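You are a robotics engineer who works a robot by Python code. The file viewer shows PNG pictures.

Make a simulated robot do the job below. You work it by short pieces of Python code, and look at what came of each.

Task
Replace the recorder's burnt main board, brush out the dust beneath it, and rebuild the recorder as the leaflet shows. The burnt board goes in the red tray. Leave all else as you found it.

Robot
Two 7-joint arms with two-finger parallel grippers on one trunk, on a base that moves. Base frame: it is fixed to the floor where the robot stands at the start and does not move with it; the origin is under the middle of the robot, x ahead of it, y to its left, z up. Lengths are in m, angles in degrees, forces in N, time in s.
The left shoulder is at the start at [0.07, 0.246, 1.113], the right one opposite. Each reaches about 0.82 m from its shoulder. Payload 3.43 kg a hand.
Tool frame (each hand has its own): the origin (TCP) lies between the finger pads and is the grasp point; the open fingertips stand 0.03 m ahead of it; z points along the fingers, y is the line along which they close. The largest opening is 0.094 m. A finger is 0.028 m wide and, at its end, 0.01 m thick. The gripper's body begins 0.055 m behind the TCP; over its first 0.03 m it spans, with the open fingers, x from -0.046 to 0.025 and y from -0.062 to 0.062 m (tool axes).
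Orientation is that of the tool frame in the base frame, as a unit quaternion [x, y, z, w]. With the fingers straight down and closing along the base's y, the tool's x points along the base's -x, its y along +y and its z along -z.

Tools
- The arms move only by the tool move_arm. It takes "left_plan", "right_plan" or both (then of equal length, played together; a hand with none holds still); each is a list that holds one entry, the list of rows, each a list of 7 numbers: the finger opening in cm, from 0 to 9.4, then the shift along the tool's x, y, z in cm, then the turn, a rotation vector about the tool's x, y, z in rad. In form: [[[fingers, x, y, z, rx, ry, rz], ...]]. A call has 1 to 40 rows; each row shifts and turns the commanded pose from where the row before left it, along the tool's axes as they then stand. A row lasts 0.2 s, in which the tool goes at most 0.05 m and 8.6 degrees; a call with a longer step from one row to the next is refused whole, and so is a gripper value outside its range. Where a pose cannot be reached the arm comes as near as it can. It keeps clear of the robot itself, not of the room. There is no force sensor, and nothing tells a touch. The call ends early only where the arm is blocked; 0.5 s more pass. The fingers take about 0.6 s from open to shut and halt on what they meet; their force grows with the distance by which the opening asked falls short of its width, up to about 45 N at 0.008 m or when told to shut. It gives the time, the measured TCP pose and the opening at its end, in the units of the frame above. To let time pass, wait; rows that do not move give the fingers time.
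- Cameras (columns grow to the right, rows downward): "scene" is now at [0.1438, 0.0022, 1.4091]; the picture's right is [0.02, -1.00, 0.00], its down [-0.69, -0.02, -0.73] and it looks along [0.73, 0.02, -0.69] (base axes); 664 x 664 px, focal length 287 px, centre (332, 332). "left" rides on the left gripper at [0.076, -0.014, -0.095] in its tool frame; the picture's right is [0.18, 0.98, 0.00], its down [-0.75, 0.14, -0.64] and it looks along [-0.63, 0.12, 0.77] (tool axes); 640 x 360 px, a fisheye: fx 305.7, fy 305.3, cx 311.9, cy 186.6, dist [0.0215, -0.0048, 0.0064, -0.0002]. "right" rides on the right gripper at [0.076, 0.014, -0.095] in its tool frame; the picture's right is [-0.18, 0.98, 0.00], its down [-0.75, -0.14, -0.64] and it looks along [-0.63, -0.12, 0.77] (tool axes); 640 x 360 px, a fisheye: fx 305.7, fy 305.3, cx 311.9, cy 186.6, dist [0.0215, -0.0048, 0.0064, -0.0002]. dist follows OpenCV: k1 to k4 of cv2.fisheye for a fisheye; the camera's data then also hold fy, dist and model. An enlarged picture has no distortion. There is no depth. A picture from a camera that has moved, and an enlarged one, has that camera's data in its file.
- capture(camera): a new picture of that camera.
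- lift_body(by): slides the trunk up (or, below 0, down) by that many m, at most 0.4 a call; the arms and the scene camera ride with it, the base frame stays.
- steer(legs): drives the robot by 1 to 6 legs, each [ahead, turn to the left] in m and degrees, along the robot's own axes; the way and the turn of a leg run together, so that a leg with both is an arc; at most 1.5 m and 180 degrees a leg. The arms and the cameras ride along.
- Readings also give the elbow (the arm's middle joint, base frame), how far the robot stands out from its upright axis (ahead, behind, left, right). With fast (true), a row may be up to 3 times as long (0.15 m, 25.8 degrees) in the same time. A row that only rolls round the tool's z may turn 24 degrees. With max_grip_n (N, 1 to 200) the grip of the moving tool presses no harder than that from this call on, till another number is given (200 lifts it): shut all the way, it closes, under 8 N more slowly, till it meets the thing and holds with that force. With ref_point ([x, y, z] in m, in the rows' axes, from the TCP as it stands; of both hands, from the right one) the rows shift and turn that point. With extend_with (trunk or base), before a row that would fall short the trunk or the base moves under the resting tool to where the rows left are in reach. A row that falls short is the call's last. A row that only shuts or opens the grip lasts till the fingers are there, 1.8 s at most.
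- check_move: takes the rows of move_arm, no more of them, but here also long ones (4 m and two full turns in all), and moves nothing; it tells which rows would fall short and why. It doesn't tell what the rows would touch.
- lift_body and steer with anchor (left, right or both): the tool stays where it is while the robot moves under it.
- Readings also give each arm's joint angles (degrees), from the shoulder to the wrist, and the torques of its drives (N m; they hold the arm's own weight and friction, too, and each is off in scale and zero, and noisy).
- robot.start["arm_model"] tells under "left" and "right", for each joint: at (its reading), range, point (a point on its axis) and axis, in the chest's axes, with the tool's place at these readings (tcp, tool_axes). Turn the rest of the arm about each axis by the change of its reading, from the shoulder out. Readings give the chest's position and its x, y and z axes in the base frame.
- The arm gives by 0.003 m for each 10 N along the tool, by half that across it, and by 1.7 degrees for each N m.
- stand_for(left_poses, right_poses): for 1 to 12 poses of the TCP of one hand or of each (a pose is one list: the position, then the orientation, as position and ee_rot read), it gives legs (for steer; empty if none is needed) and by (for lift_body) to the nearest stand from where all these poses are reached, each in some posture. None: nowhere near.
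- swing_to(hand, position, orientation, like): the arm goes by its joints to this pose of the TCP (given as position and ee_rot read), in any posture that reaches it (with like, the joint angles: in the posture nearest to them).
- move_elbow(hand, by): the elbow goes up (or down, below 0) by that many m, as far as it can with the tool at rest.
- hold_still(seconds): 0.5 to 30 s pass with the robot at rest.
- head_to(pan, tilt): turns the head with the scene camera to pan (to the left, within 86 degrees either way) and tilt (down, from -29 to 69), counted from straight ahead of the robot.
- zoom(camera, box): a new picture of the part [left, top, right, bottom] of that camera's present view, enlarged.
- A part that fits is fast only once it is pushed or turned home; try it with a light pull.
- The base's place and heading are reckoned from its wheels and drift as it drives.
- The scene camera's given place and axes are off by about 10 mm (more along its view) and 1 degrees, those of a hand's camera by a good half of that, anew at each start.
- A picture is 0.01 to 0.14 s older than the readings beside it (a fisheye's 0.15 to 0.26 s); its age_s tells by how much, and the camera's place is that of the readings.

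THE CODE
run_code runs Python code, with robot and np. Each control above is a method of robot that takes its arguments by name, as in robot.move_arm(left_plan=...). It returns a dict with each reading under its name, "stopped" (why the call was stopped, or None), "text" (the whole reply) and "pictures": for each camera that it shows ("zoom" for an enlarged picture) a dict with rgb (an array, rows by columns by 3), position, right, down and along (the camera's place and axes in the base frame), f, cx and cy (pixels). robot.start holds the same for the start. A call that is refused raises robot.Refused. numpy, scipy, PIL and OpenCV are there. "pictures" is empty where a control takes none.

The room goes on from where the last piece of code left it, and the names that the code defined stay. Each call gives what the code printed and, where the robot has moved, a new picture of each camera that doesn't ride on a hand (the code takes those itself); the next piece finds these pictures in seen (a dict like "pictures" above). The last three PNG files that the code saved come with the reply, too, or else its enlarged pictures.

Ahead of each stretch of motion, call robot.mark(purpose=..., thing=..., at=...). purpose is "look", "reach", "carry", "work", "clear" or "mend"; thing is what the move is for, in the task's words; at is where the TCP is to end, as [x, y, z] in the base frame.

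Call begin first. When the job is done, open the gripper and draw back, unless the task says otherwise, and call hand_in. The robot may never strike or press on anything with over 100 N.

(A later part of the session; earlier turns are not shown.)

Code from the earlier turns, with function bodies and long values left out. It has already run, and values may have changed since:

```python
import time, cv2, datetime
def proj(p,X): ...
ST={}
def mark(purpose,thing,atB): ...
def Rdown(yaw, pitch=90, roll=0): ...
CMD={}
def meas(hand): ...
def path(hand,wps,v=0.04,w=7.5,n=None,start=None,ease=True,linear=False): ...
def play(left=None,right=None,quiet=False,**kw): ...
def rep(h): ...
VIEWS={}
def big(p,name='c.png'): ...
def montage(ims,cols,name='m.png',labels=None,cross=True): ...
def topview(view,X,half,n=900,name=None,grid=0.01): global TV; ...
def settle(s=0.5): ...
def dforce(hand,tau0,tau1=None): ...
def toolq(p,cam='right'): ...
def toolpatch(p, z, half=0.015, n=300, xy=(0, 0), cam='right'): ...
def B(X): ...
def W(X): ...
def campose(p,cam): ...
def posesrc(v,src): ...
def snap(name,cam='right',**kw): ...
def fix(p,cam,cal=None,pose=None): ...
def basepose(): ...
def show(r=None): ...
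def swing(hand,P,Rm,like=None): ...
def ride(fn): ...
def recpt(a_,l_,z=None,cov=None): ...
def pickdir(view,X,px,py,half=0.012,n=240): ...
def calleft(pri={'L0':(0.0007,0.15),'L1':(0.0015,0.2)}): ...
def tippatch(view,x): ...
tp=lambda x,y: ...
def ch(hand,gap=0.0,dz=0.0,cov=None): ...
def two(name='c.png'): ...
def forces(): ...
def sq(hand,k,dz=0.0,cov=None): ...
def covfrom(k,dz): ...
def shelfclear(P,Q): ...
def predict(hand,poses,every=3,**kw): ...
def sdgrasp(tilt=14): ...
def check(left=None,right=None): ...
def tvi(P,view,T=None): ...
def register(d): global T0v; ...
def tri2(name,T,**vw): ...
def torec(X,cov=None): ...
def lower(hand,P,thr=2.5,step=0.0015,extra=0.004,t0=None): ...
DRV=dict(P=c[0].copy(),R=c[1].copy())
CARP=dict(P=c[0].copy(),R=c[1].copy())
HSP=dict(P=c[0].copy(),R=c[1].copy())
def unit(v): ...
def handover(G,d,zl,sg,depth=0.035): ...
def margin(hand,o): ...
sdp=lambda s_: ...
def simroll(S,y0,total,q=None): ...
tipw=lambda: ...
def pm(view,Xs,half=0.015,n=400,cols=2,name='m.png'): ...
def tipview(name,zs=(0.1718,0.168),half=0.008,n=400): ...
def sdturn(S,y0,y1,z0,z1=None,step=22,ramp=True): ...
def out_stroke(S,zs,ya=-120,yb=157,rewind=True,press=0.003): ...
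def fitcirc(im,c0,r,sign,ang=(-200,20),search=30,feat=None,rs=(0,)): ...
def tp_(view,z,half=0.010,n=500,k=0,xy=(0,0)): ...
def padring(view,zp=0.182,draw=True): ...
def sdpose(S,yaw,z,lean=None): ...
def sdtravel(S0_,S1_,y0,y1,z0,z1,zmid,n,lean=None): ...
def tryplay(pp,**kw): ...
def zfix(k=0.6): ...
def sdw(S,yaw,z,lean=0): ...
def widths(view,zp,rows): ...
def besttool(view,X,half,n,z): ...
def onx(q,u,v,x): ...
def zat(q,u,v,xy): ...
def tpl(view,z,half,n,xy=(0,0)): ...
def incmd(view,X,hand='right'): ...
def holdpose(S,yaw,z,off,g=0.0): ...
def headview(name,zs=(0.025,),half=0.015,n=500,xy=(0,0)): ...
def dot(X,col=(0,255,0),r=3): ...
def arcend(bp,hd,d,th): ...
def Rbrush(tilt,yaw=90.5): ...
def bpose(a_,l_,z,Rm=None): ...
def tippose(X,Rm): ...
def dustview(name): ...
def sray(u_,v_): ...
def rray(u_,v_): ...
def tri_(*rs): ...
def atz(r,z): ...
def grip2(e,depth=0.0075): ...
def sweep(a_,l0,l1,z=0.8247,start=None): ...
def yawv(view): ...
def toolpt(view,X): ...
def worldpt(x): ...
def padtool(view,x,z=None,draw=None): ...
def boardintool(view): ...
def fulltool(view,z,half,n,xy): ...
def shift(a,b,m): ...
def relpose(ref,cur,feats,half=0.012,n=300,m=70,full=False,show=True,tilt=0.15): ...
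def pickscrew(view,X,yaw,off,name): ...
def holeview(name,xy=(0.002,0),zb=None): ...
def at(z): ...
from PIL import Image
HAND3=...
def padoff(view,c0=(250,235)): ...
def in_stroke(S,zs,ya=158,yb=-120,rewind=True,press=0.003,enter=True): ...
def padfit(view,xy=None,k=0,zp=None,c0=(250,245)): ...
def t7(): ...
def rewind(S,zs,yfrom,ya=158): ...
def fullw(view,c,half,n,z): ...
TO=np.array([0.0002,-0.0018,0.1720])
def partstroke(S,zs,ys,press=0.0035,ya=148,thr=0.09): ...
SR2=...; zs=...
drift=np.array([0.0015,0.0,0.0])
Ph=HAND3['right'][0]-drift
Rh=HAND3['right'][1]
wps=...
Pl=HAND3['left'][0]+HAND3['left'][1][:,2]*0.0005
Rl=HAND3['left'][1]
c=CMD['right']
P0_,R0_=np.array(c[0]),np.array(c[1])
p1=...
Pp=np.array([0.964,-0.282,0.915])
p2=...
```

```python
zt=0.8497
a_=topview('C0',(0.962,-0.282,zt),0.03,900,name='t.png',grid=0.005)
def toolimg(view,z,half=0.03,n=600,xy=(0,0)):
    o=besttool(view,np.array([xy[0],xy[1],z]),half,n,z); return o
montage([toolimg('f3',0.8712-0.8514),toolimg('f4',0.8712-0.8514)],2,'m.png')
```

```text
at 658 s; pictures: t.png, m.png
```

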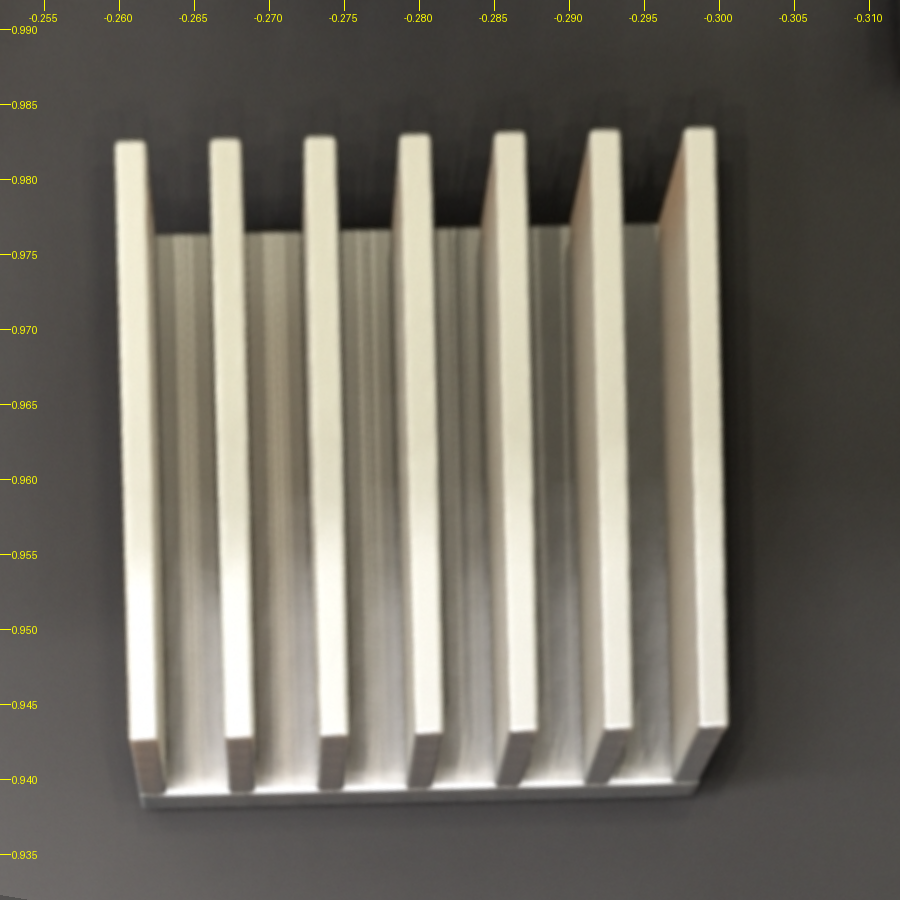

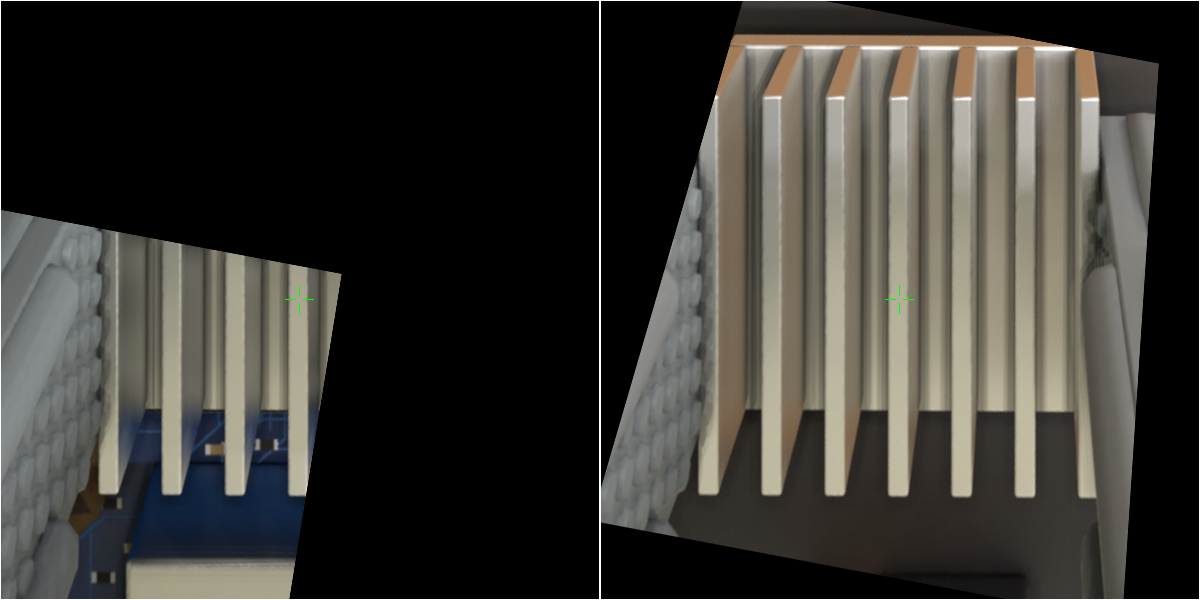

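```python
Xh=incmd('C0',np.array([0.96303,-0.28017,0.8497])); print(Xh, yawv('C0'))
Pv,Rv=VIEWS['C0']['full']['_pose']; print(Pv, np.degrees(np.arctan2(-Rv[1,0],-Rv[0,0])))
Pg=np.array([Xh[0],Xh[1],0.8716]); Rg=Rdown(1.3)
mark('reach','heat sink',Pg)
play(right=path('right',[(Pg+[0,0,0.016],Rg,5.0),(Pg,Rg,4.8)],n=4)+[(Pg,Rg,0.0)],max_grip_n=22)
settle(0.5); rep('right')
snap('C1','right',at=[worldpt([0,0,0.022])],h=75)
montage([toolimg('C1',0.0218),toolimg('f4',0.8712-0.8514)],2,'m.png')
```

```text
[ 0.9643 -0.2807  0.8503] 1.0383746150127544
[ 0.963  -0.2815  0.9144] 1.0383746150127544
right t 660.3 P [ 0.9649 -0.2805  0.8712] err mm [ 0.5  0.3 -0.4] deg [-0.17 -0.38  0.27] w 0.0389 
   q [134.7, 61.1, -48.9, 53.8, 27.1, -66.1, 28.7] tau [6.17, -14.45, -0.66, -6.31, 0.16, 0.06, -0.01] elbow [ 0.6766 -0.3456  1.222 ]
right t 660.8 P [ 0.9648 -0.2806  0.8712] err mm [ 0.5  0.2 -0.4] deg [-0.06 -0.36  0.38] w 0.0389 
   q [134.8, 61.0, -49.0, 53.8, 27.2, -66.1, 28.8] tau [5.84, -14.19, -0.79, -6.48, 0.02, -0.09, -0.03] elbow [ 0.6766 -0.3456  1.222 ]
at 661 s; pictures: scene, m.png
```

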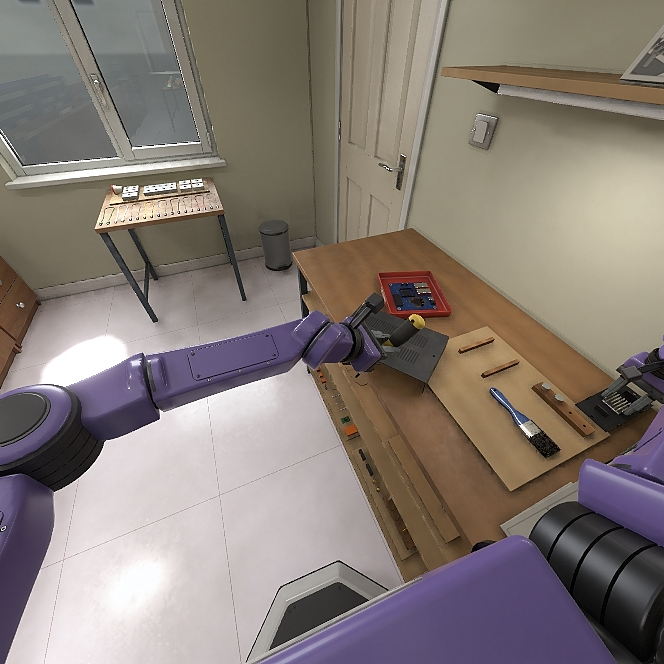

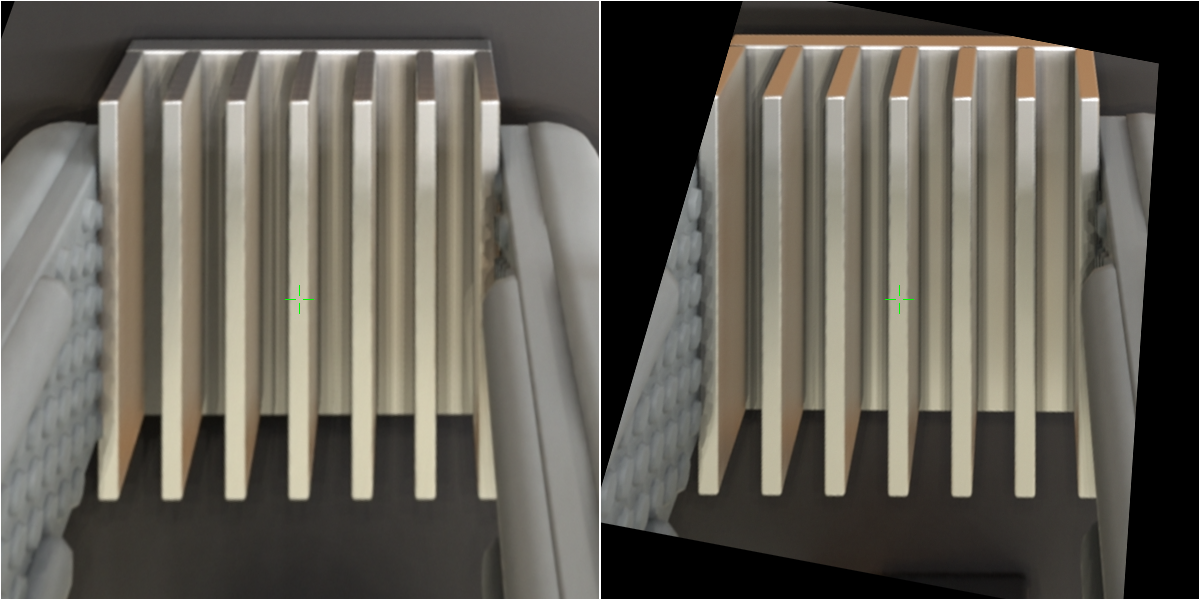

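```python
Ph=np.array([0.8899,-0.4484,0.888]); Rh=Rdown(3.6)
wps=[(Pg+[-0.001,-0.002,0.03],Rg,0.0),((0.948,-0.32,0.926),Rdown(2),0.0),((0.905,-0.415,0.926),Rdown(3.2),0.0),(Ph+[0.001,0.003,0.018],Rh,0.0),(Ph,Rh,0.0)]
pp=path('right',wps,v=0.025)
o=predict('right',pp,every=3)
mark('carry','heat sink',Ph-[0,0,0.015])
play(right=pp)
snap('C2','right',at=[worldpt([0.015,0,0.045]),worldpt([0,0,0.022])],h=75)
montage([tp_('C2',0.888-0.841,0.035,700,k=0,xy=(0.005,0)),tp_('C2',0.0218,0.035,700,k=1)],2,'m.png'); big(VIEWS['C2']['full'])
```

```text
0 [137.  60. -51.  55.  28. -68.  29.] elbow [ 0.673 -0.346  1.229] wrist [ 0.964 -0.281  1.075] leaf 0.128 shelf 0.199 err 0.0
3 [151.  52. -67.  68.  30. -65.  21.] elbow [ 0.656 -0.359  1.282] wrist [ 0.946 -0.325  1.116] leaf 0.158 shelf 0.166 err 0.0
6 [161.  47. -79.  82.  30. -58.   9.] elbow [ 0.643 -0.381  1.312] wrist [ 0.916 -0.392  1.116] leaf 0.159 shelf 0.164 err 0.0
9 [167.  48. -87.  90.  30. -50.  -2.] elbow [ 0.645 -0.403  1.316] wrist [ 0.89  -0.447  1.091] leaf 0.141 shelf 0.172 err 0.0
10 [166.  50. -87.  89.  29. -49.  -3.] elbow [ 0.65  -0.405  1.309] wrist [ 0.89  -0.448  1.078] leaf 0.135 shelf 0.176 err 0.0
right t 663.4 P [ 0.8902 -0.4475  0.8881] err mm [0.3 0.9 0.1] deg [0.   0.   0.12] w 0.0389 
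   q [151.3, 49.1, -83.9, 89.0, 49.0, -53.0, -13.2] tau [1.51, -15.02, -3.28, -5.25, -0.04, 0.09, 0.02] elbow [ 0.6512 -0.3615  1.296 ]
at 663 s; pictures: scene, m.png, c.png
```

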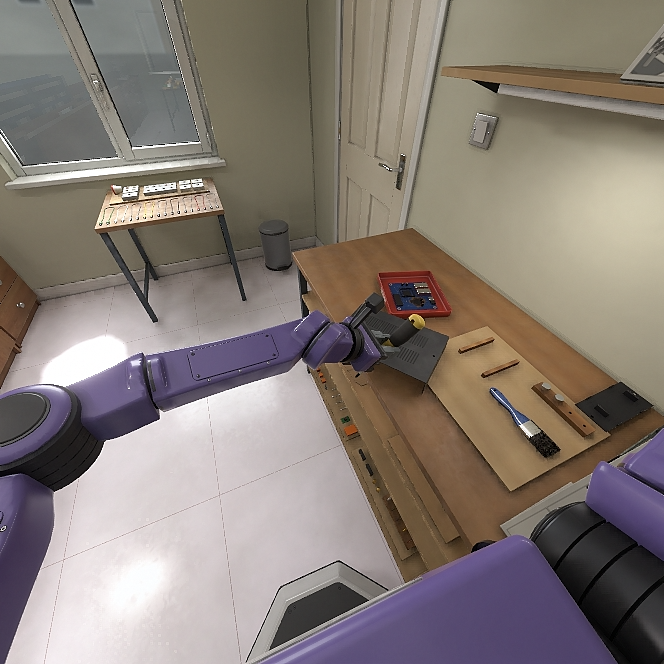

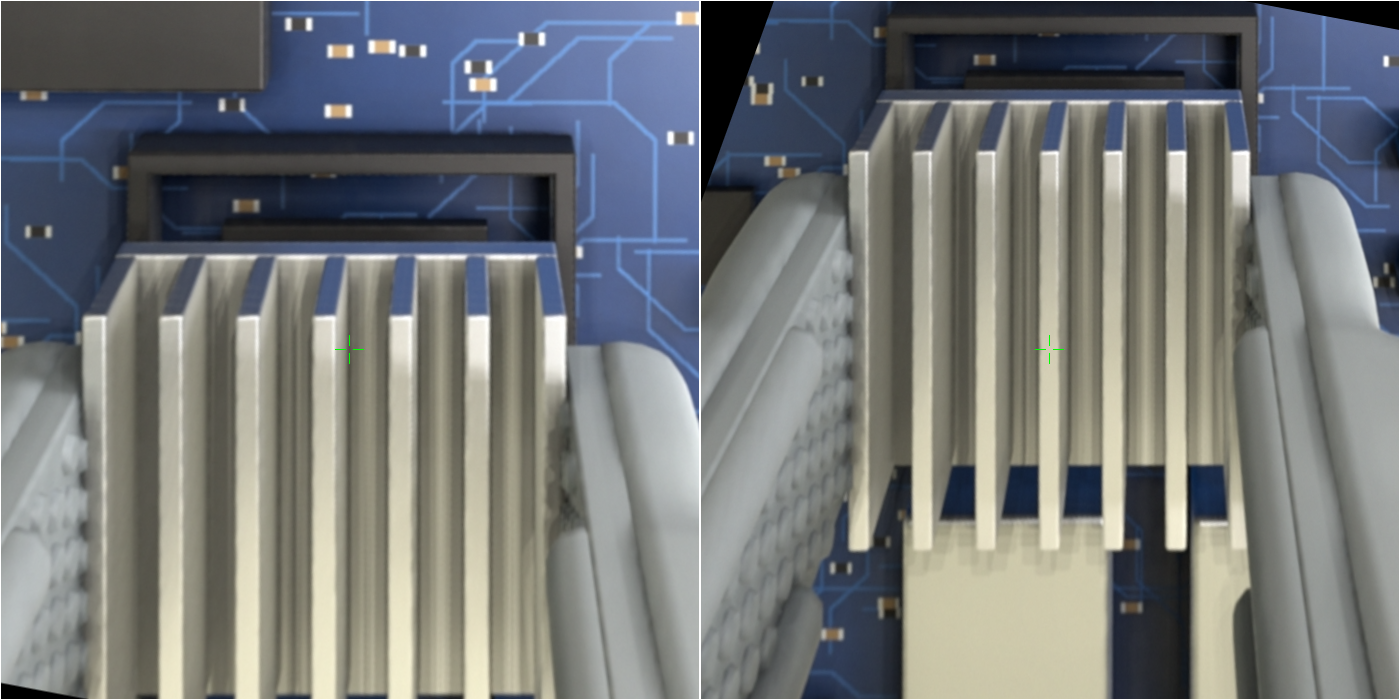

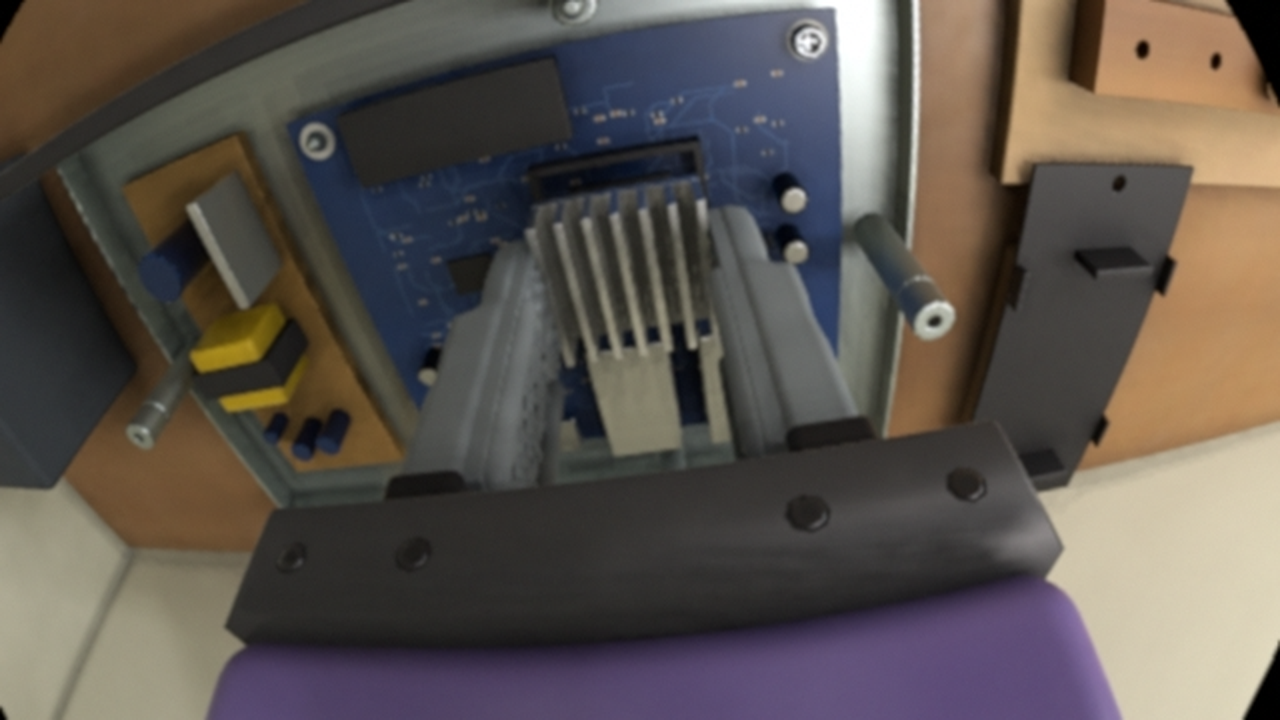

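```python
def toolmos(view,z,half,n,xy=(0,0)):
    V=VIEWS[view]; out=None; sc=None
    for t in [V['full']]+V['tiles']:
        o=toolpatch(t,z,half,n,xy,V['cam']); o=o[0] if isinstance(o,tuple) else o
        m=cv2.erode((o.sum(-1)>0).astype(np.uint8),np.ones((5,5),np.uint8))>0
        if out is None: out=o.copy()
        else: out[m]=o[m]
    return out
def gam(im,g=0.6): return (255*(im/255.)**g).astype(np.uint8)
a_=gam(toolmos('C2',0.047,0.028,1120,(0.005,0)))[100:500]
b_=gam(toolmos('f2',0.0285,0.028,1120,(0.005,0)))[100:500]
c_=gam(toolmos('f3',0.034,0.028,1120,(0.005,0)))[100:500]
montage([a_,b_,c_],1,'m.png',cross=False,labels=['C2 z47','f2 z28.5','f3 z34'])
```

```text
at 663 s; pictures: m.png
```

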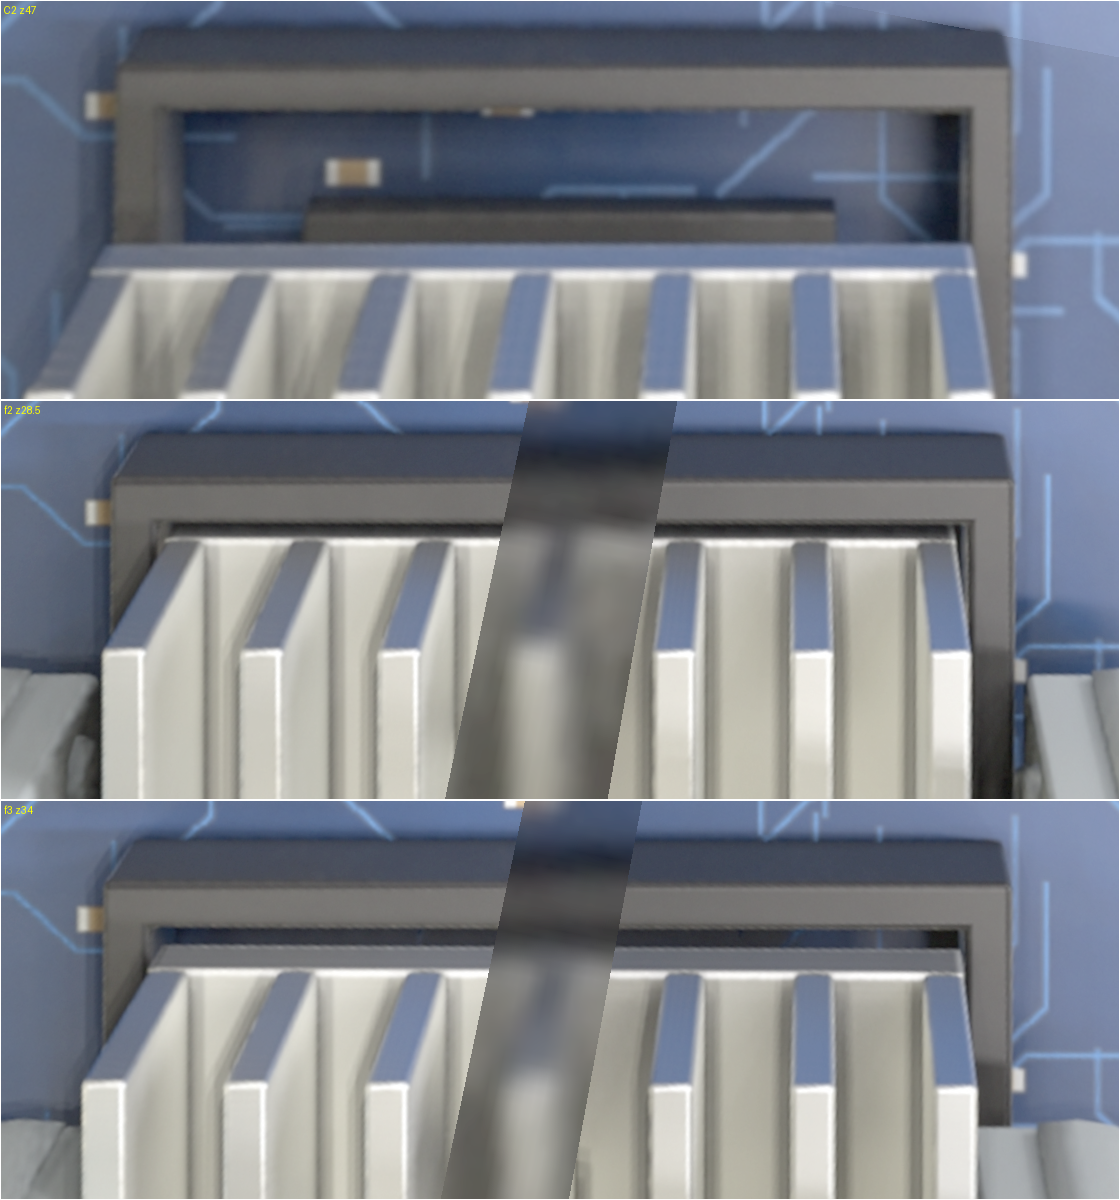

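```python
P1_=worldpt([0.0006,0,0]); P1_[2]=0.8755
play(right=path('right',[(P1_,Rh,0.0)],n=3,ease=False)+[(P1_,Rh,0.0)])
tauH=list(ST['right_joint torques'])
snap('C3','right',at=[worldpt([0.015,0,0.035])],h=65)
a_=gam(toolmos('C3',0.036,0.028,1120,(0.005,0)))[100:500]
montage([a_,c_],1,'m.png',cross=False,labels=['C3 z36','f3 z34'])
```

```text
right t 664.4 P [ 0.8901 -0.4469  0.8744] err mm [ 0.8  1.6 -1.1] deg [-0.07 -0.25  0.25] w 0.0389 
   q [150.9, 50.6, -82.9, 88.9, 48.7, -51.1, -13.9] tau [1.69, -14.81, -3.15, -4.58, -0.04, -0.15, -0.01] elbow [ 0.6509 -0.3633  1.2869]
at 664 s; pictures: scene, m.png
```

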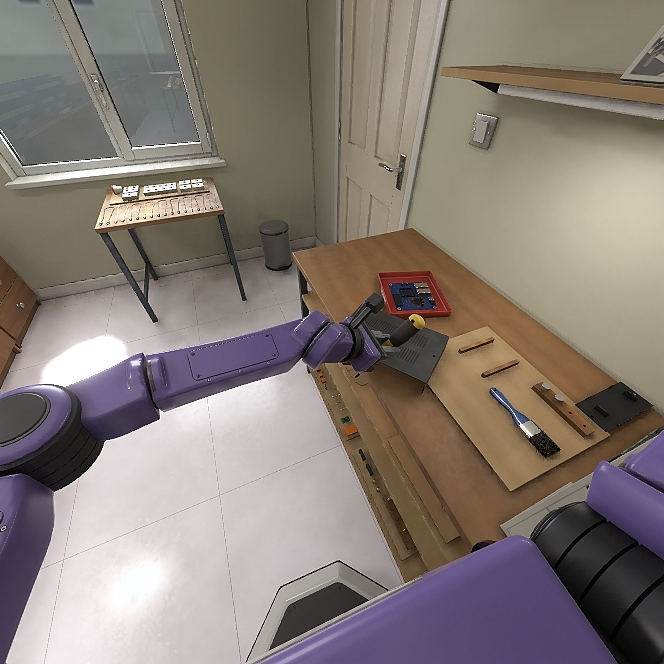

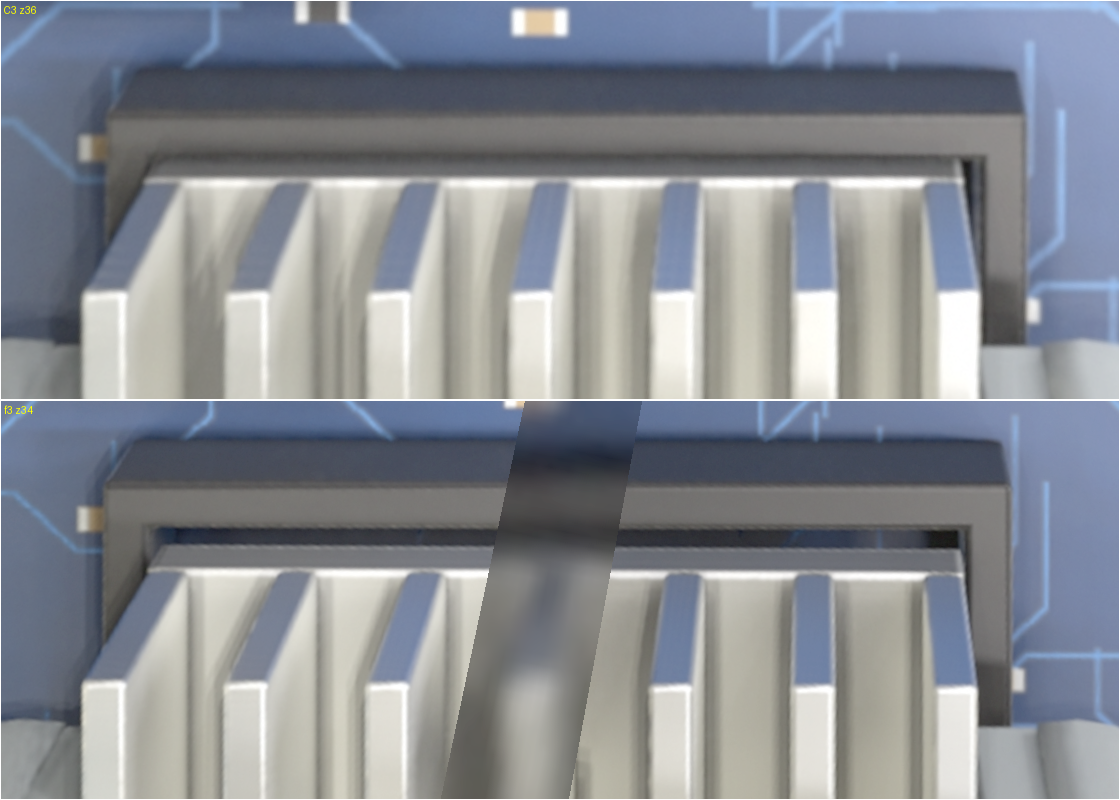

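```python
P2_=worldpt([-0.0003,0.0004,0]); P2_[2]=0.8730
f=lower('right',P2_,thr=2.5,step=0.0012,extra=0.003,t0=tauH)
snap('C4','right',at=[worldpt([0.015,0,0.035])],h=65)
a_=gam(toolmos('C4',0.0329,0.028,1120,(0.005,0)))[100:500]
b_=gam(toolmos('f2',0.0299,0.028,1120,(0.005,0)))[100:500]
montage([a_,b_],1,'m.png',cross=False,labels=['C4 z32.9','f2 z29.9'])
```

```text
z cmd 0.873 read 0.8744 F [ 1.1  0.5 -2.7]
at 665 s; pictures: scene, m.png
```

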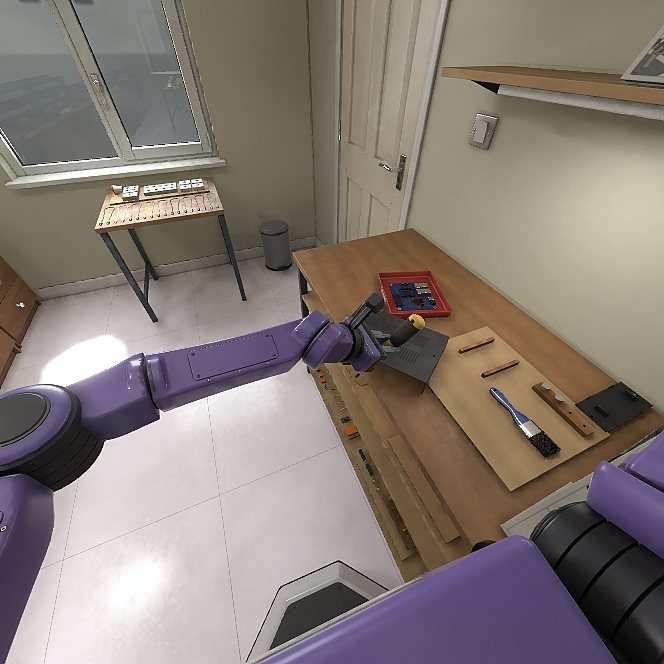

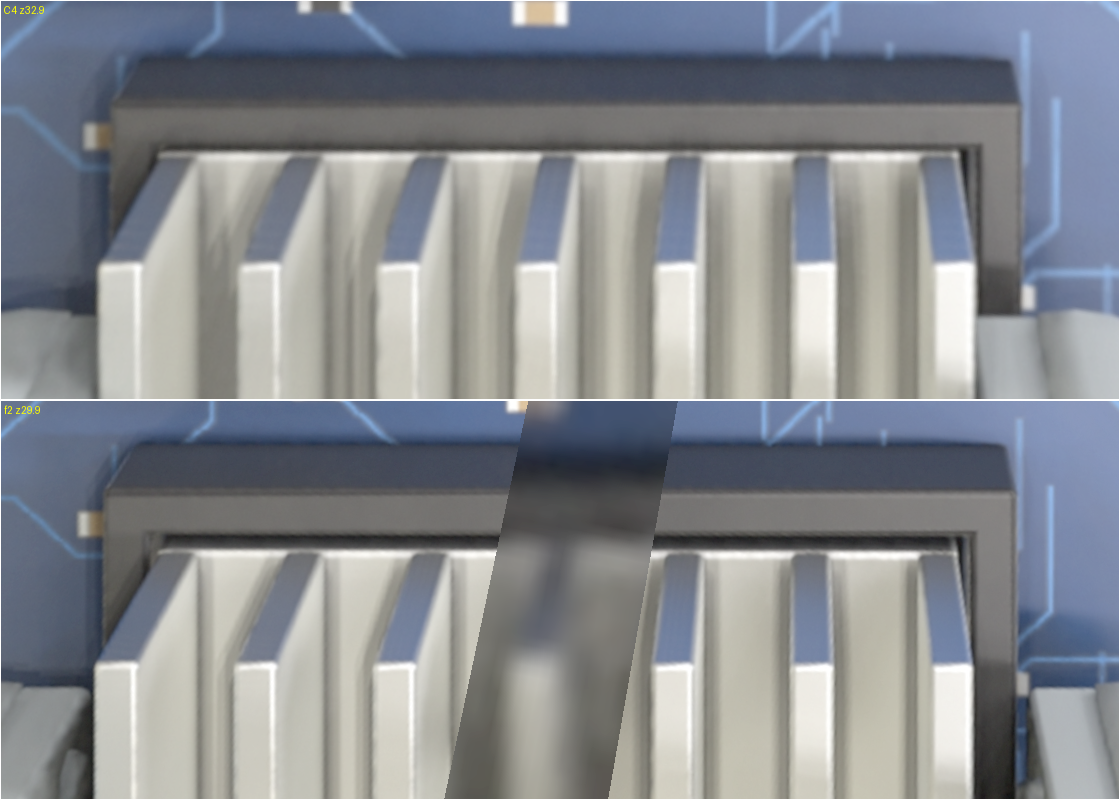

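```python
c=CMD['right']; Pd=c[0]+[0,0,-0.001]
mark('work','heat sink',Pd)
play(right=[(Pd,Rh,0.0)]*2,quiet=True); print(np.round(dforce('right',tauH),1),meas('right')[0])
Pc=np.array([0.9655,-0.282,0.905]); Rc=Rdown(1.2)
p1=[(Pd+[0,0,0.001],Rh,4.6),(Pd+[0,0,0.018],Rh,4.8)]
mark('clear','heat sink',p1[-1][0]); play(right=p1,quiet=True)
snap('C5','right',at=[worldpt([0.0,0,0.045])],h=75)
p2=path('right',[(Pd+[0.004,0.008,0.042],Rh,5.6),((0.92,-0.38,0.928),Rdown(2.6),7.4),((0.958,-0.298,0.922),Rdown(1.4),8.8),(Pc,Rc,9.0)],v=0.03)
mark('reach','carrier',CARP['P']); play(right=p2)
snap('D0','right')
for n_ in ['e0','e1','e2','d1','d2','d3','d4']: print(n_,np.round(VIEWS[n_]['pose'][0],4),np.round(VIEWS[n_]['cmd'][0],4),VIEWS[n_]['w'],len(VIEWS[n_]['tiles']))
a_=topview('D0',(0.965,-0.282,0.836),0.1,1000,name='t.png')
Image.fromarray(np.vstack([VIEWS[n_]['full']['rgb'] for n_ in ['C5','e1','e2']])).resize((960,1620),Image.LANCZOS).save('c.png')
```

```text
[ 1.6  0.3 -3.9] [ 0.889  -0.4483  0.8743]
right t 669.0 P [ 0.9657 -0.2814  0.9045] err mm [ 0.2  0.6 -0.5] deg [0.   0.   0.06] w 0.0898 
   q [130.1, 54.5, -57.5, 54.8, 44.5, -72.1, 24.1] tau [6.72, -13.13, -2.6, -6.33, 0.05, 0.08, -0.06] elbow [ 0.6629 -0.324   1.2331]
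e0 [ 0.9002 -0.45    0.9328] [ 0.9006 -0.45    0.934 ] 0.0899 21
e1 [ 0.9047 -0.4496  0.8788] [ 0.9051 -0.4502  0.8795] 0.0751 9
e2 [ 0.9052 -0.4491  0.883 ] [ 0.9051 -0.4502  0.8835] 0.0751 9
d1 [ 0.8721 -0.406   0.9855] [ 0.87  -0.4    0.985] 0.09 21
d2 [ 0.9016 -0.4488  0.9381] [ 0.9   -0.449  0.94 ] 0.0931 21
d3 [ 0.9045 -0.449   0.8879] [ 0.9045 -0.4495  0.8885] 0.0697 12
d4 [ 0.9053 -0.4502  0.8912] [ 0.9045 -0.4495  0.8925] 0.0697 12
at 669 s; pictures: scene, t.png, c.png
```

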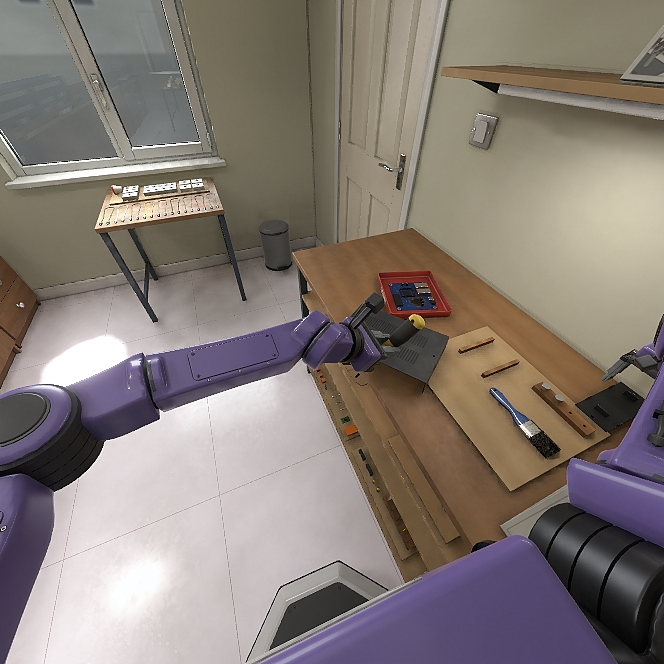

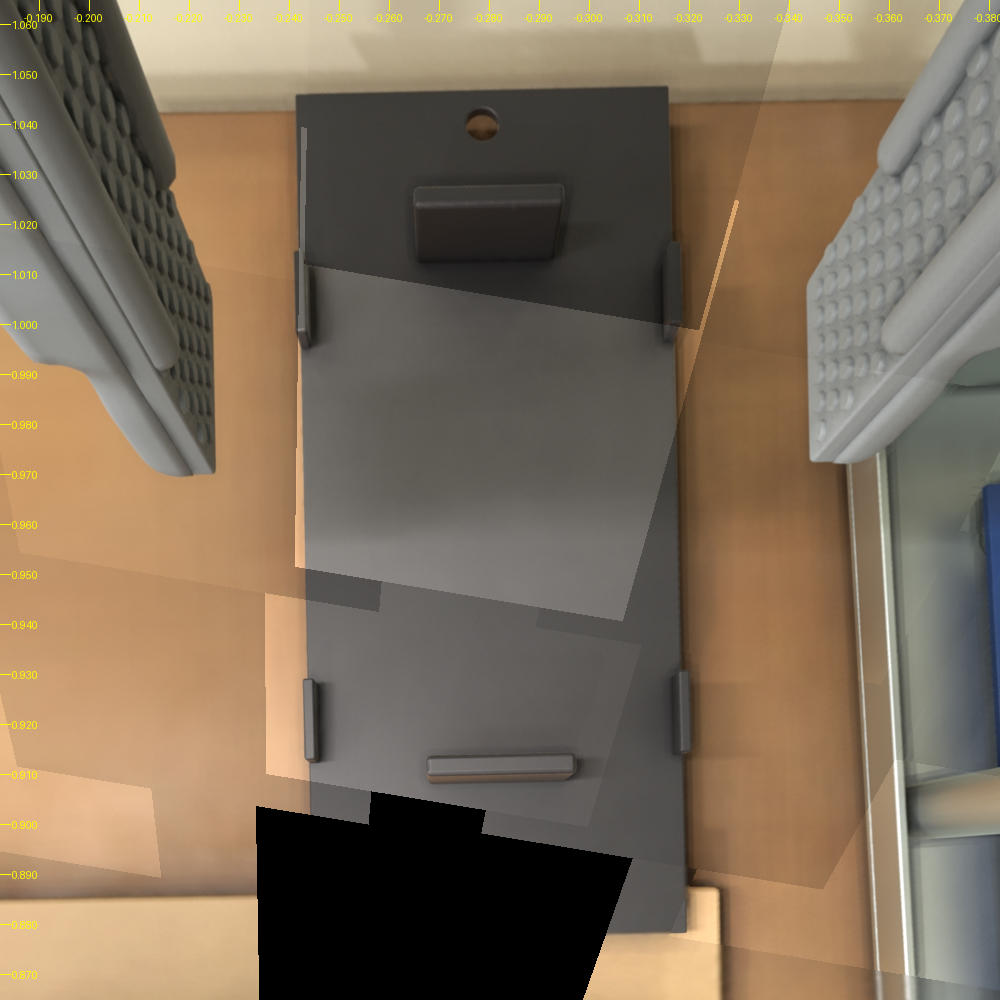

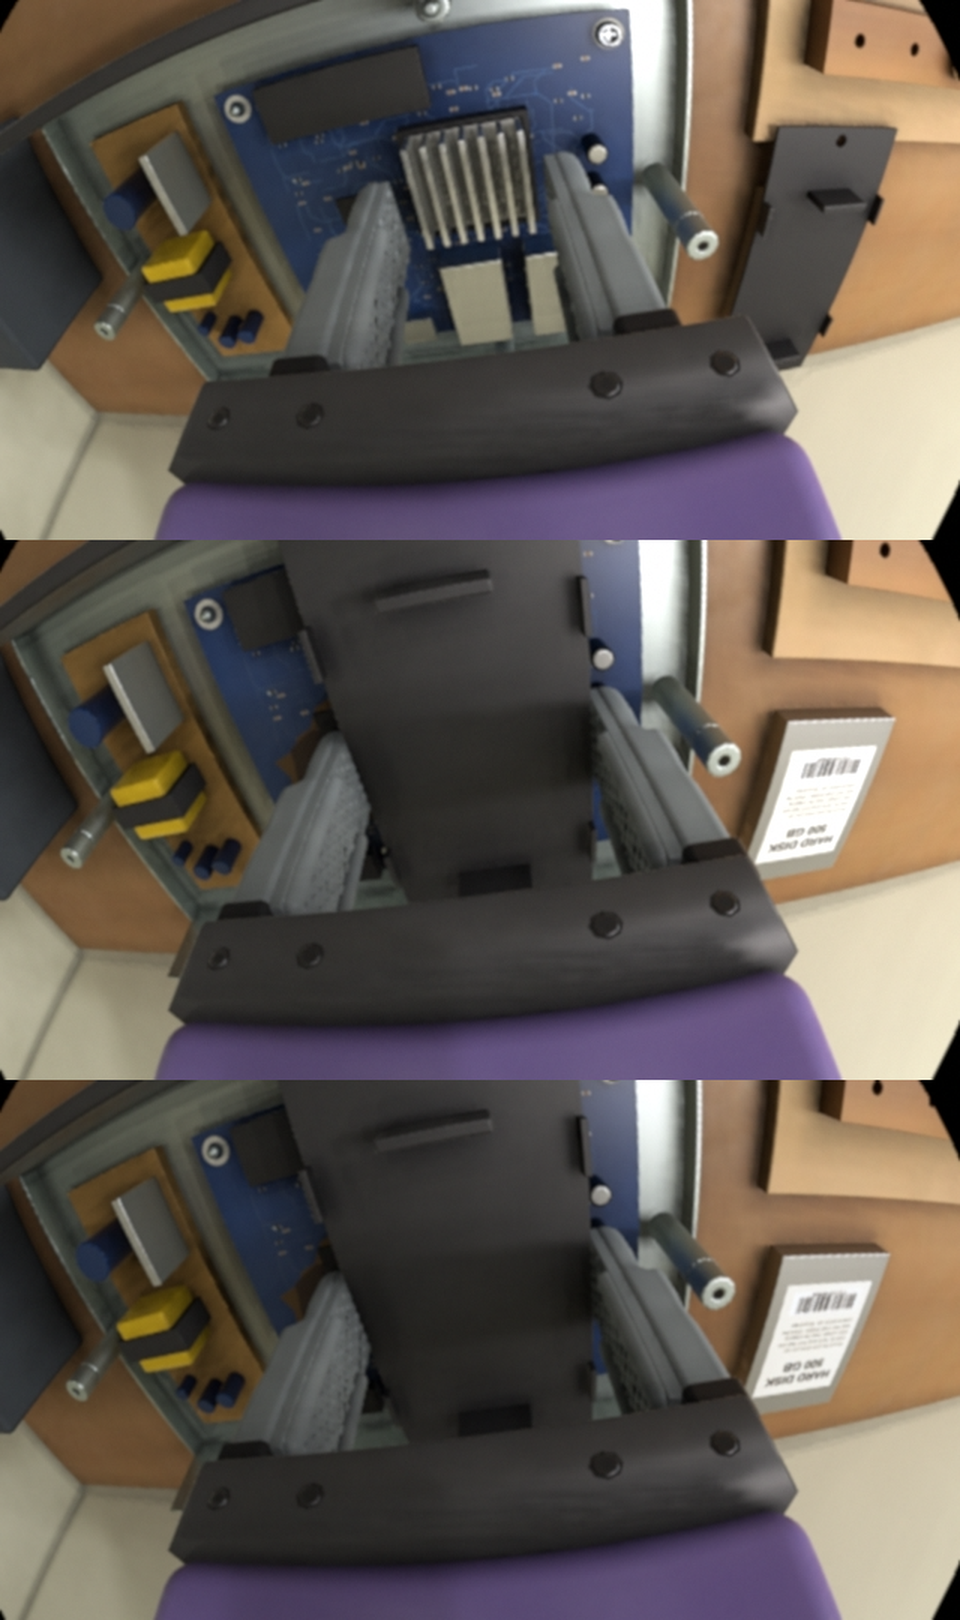

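```python
q=toolq(VIEWS['D0']['full'],'right')
for x in (0.060,0.062,0.064,0.066,0.068,0.070):
    print(x,np.round(np.array(proj(q,np.array([x,0,0.0255]))).ravel(),1))
a_=toolmos('e1',0.0255,0.07,840,(0.01,0)); 
montage([gam(a_),gam(toolmos('D0',0.0695,0.07,840,(0.01+0.003,0.001)))],2,'m.png')
```

```text
0.06 [288.   15.5]
0.062 [286.9  10.8]
0.064 [285.8   6. ]
0.066 [284.7   1.2]
0.068 [283.7  -3.6]
0.07 [282.6  -8.4]
at 669 s; pictures: m.png
```

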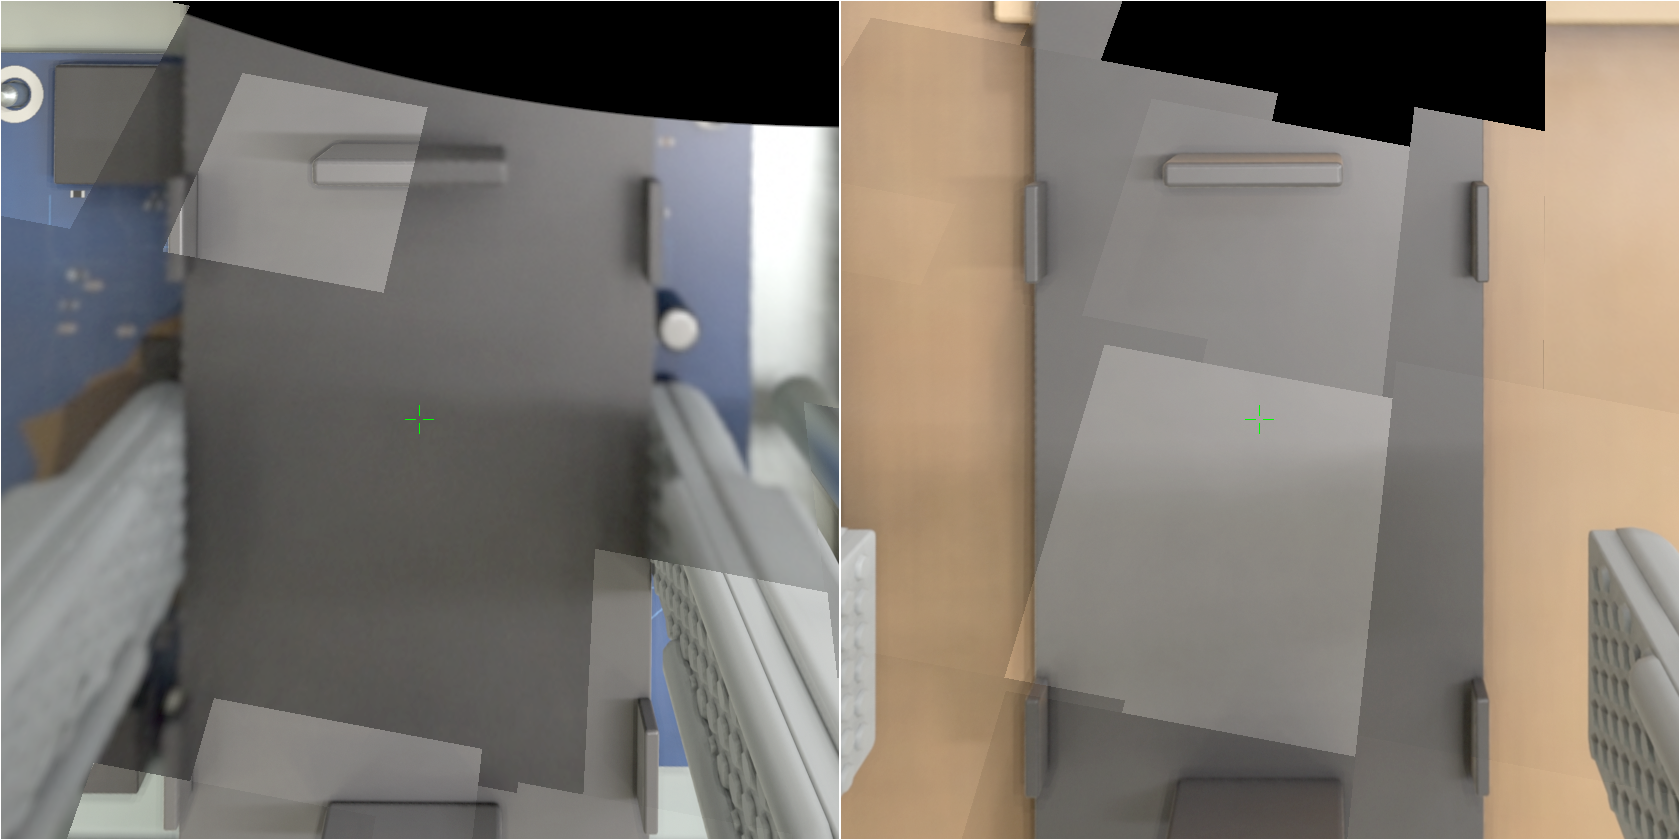

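```python
Xc=incmd('D0',np.array([0.9624-0.015,-0.2803-0.00034,0.836])); print(Xc,yawv('D0'))
Pg=np.array([Xc[0],Xc[1],Xc[2]+0.023]); Rg=Rdown(1.28+(1.2-yawv('D0')))
mark('reach','carrier',Pg)
play(right=path('right',[(Pg+[0.002,0,0.02],Rg,8.8),(Pg,Rg,8.4)],n=4)+[(Pg,Rg,0.0)],max_grip_n=25)
settle(0.5); rep('right')
def snapcar(name,extra=()):
    snap(name,'right',at=[worldpt([0.06,0,0.023]),worldpt([0.035,0.0375,0.023]),worldpt([0.035,-0.0375,0.023]),worldpt([-0.055,0.0375,0.023]),worldpt([-0.055,-0.0375,0.023])]+list(extra),h=40)
snapcar('D1')
Image.fromarray(gam(toolmos('D1',0.023,0.075,1200,(0.0,0)))).save('t.png'); big(VIEWS['D1']['full'])
```

```text
[ 0.9469 -0.2816  0.8355] 1.1765624495337372
right t 671.0 P [ 0.9484 -0.2823  0.8581] err mm [ 1.5 -0.7 -0.4] deg [-0.11 -0.02  0.05] w 0.0747 
   q [125.0, 54.3, -53.2, 59.8, 45.0, -64.0, 19.4] tau [6.13, -10.82, -2.47, -6.12, -0.05, -0.01, 0.0] elbow [ 0.6614 -0.3135  1.2222]
right t 671.5 P [ 0.9484 -0.2824  0.858 ] err mm [ 1.5 -0.8 -0.5] deg [-0.11 -0.02  0.05] w 0.0747 
   q [124.9, 54.3, -53.2, 59.8, 45.0, -64.1, 19.5] tau [6.75, -11.23, -2.54, -6.01, 0.05, 0.05, 0.0] elbow [ 0.6614 -0.3135  1.2222]
at 672 s; pictures: scene, t.png, c.png
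```

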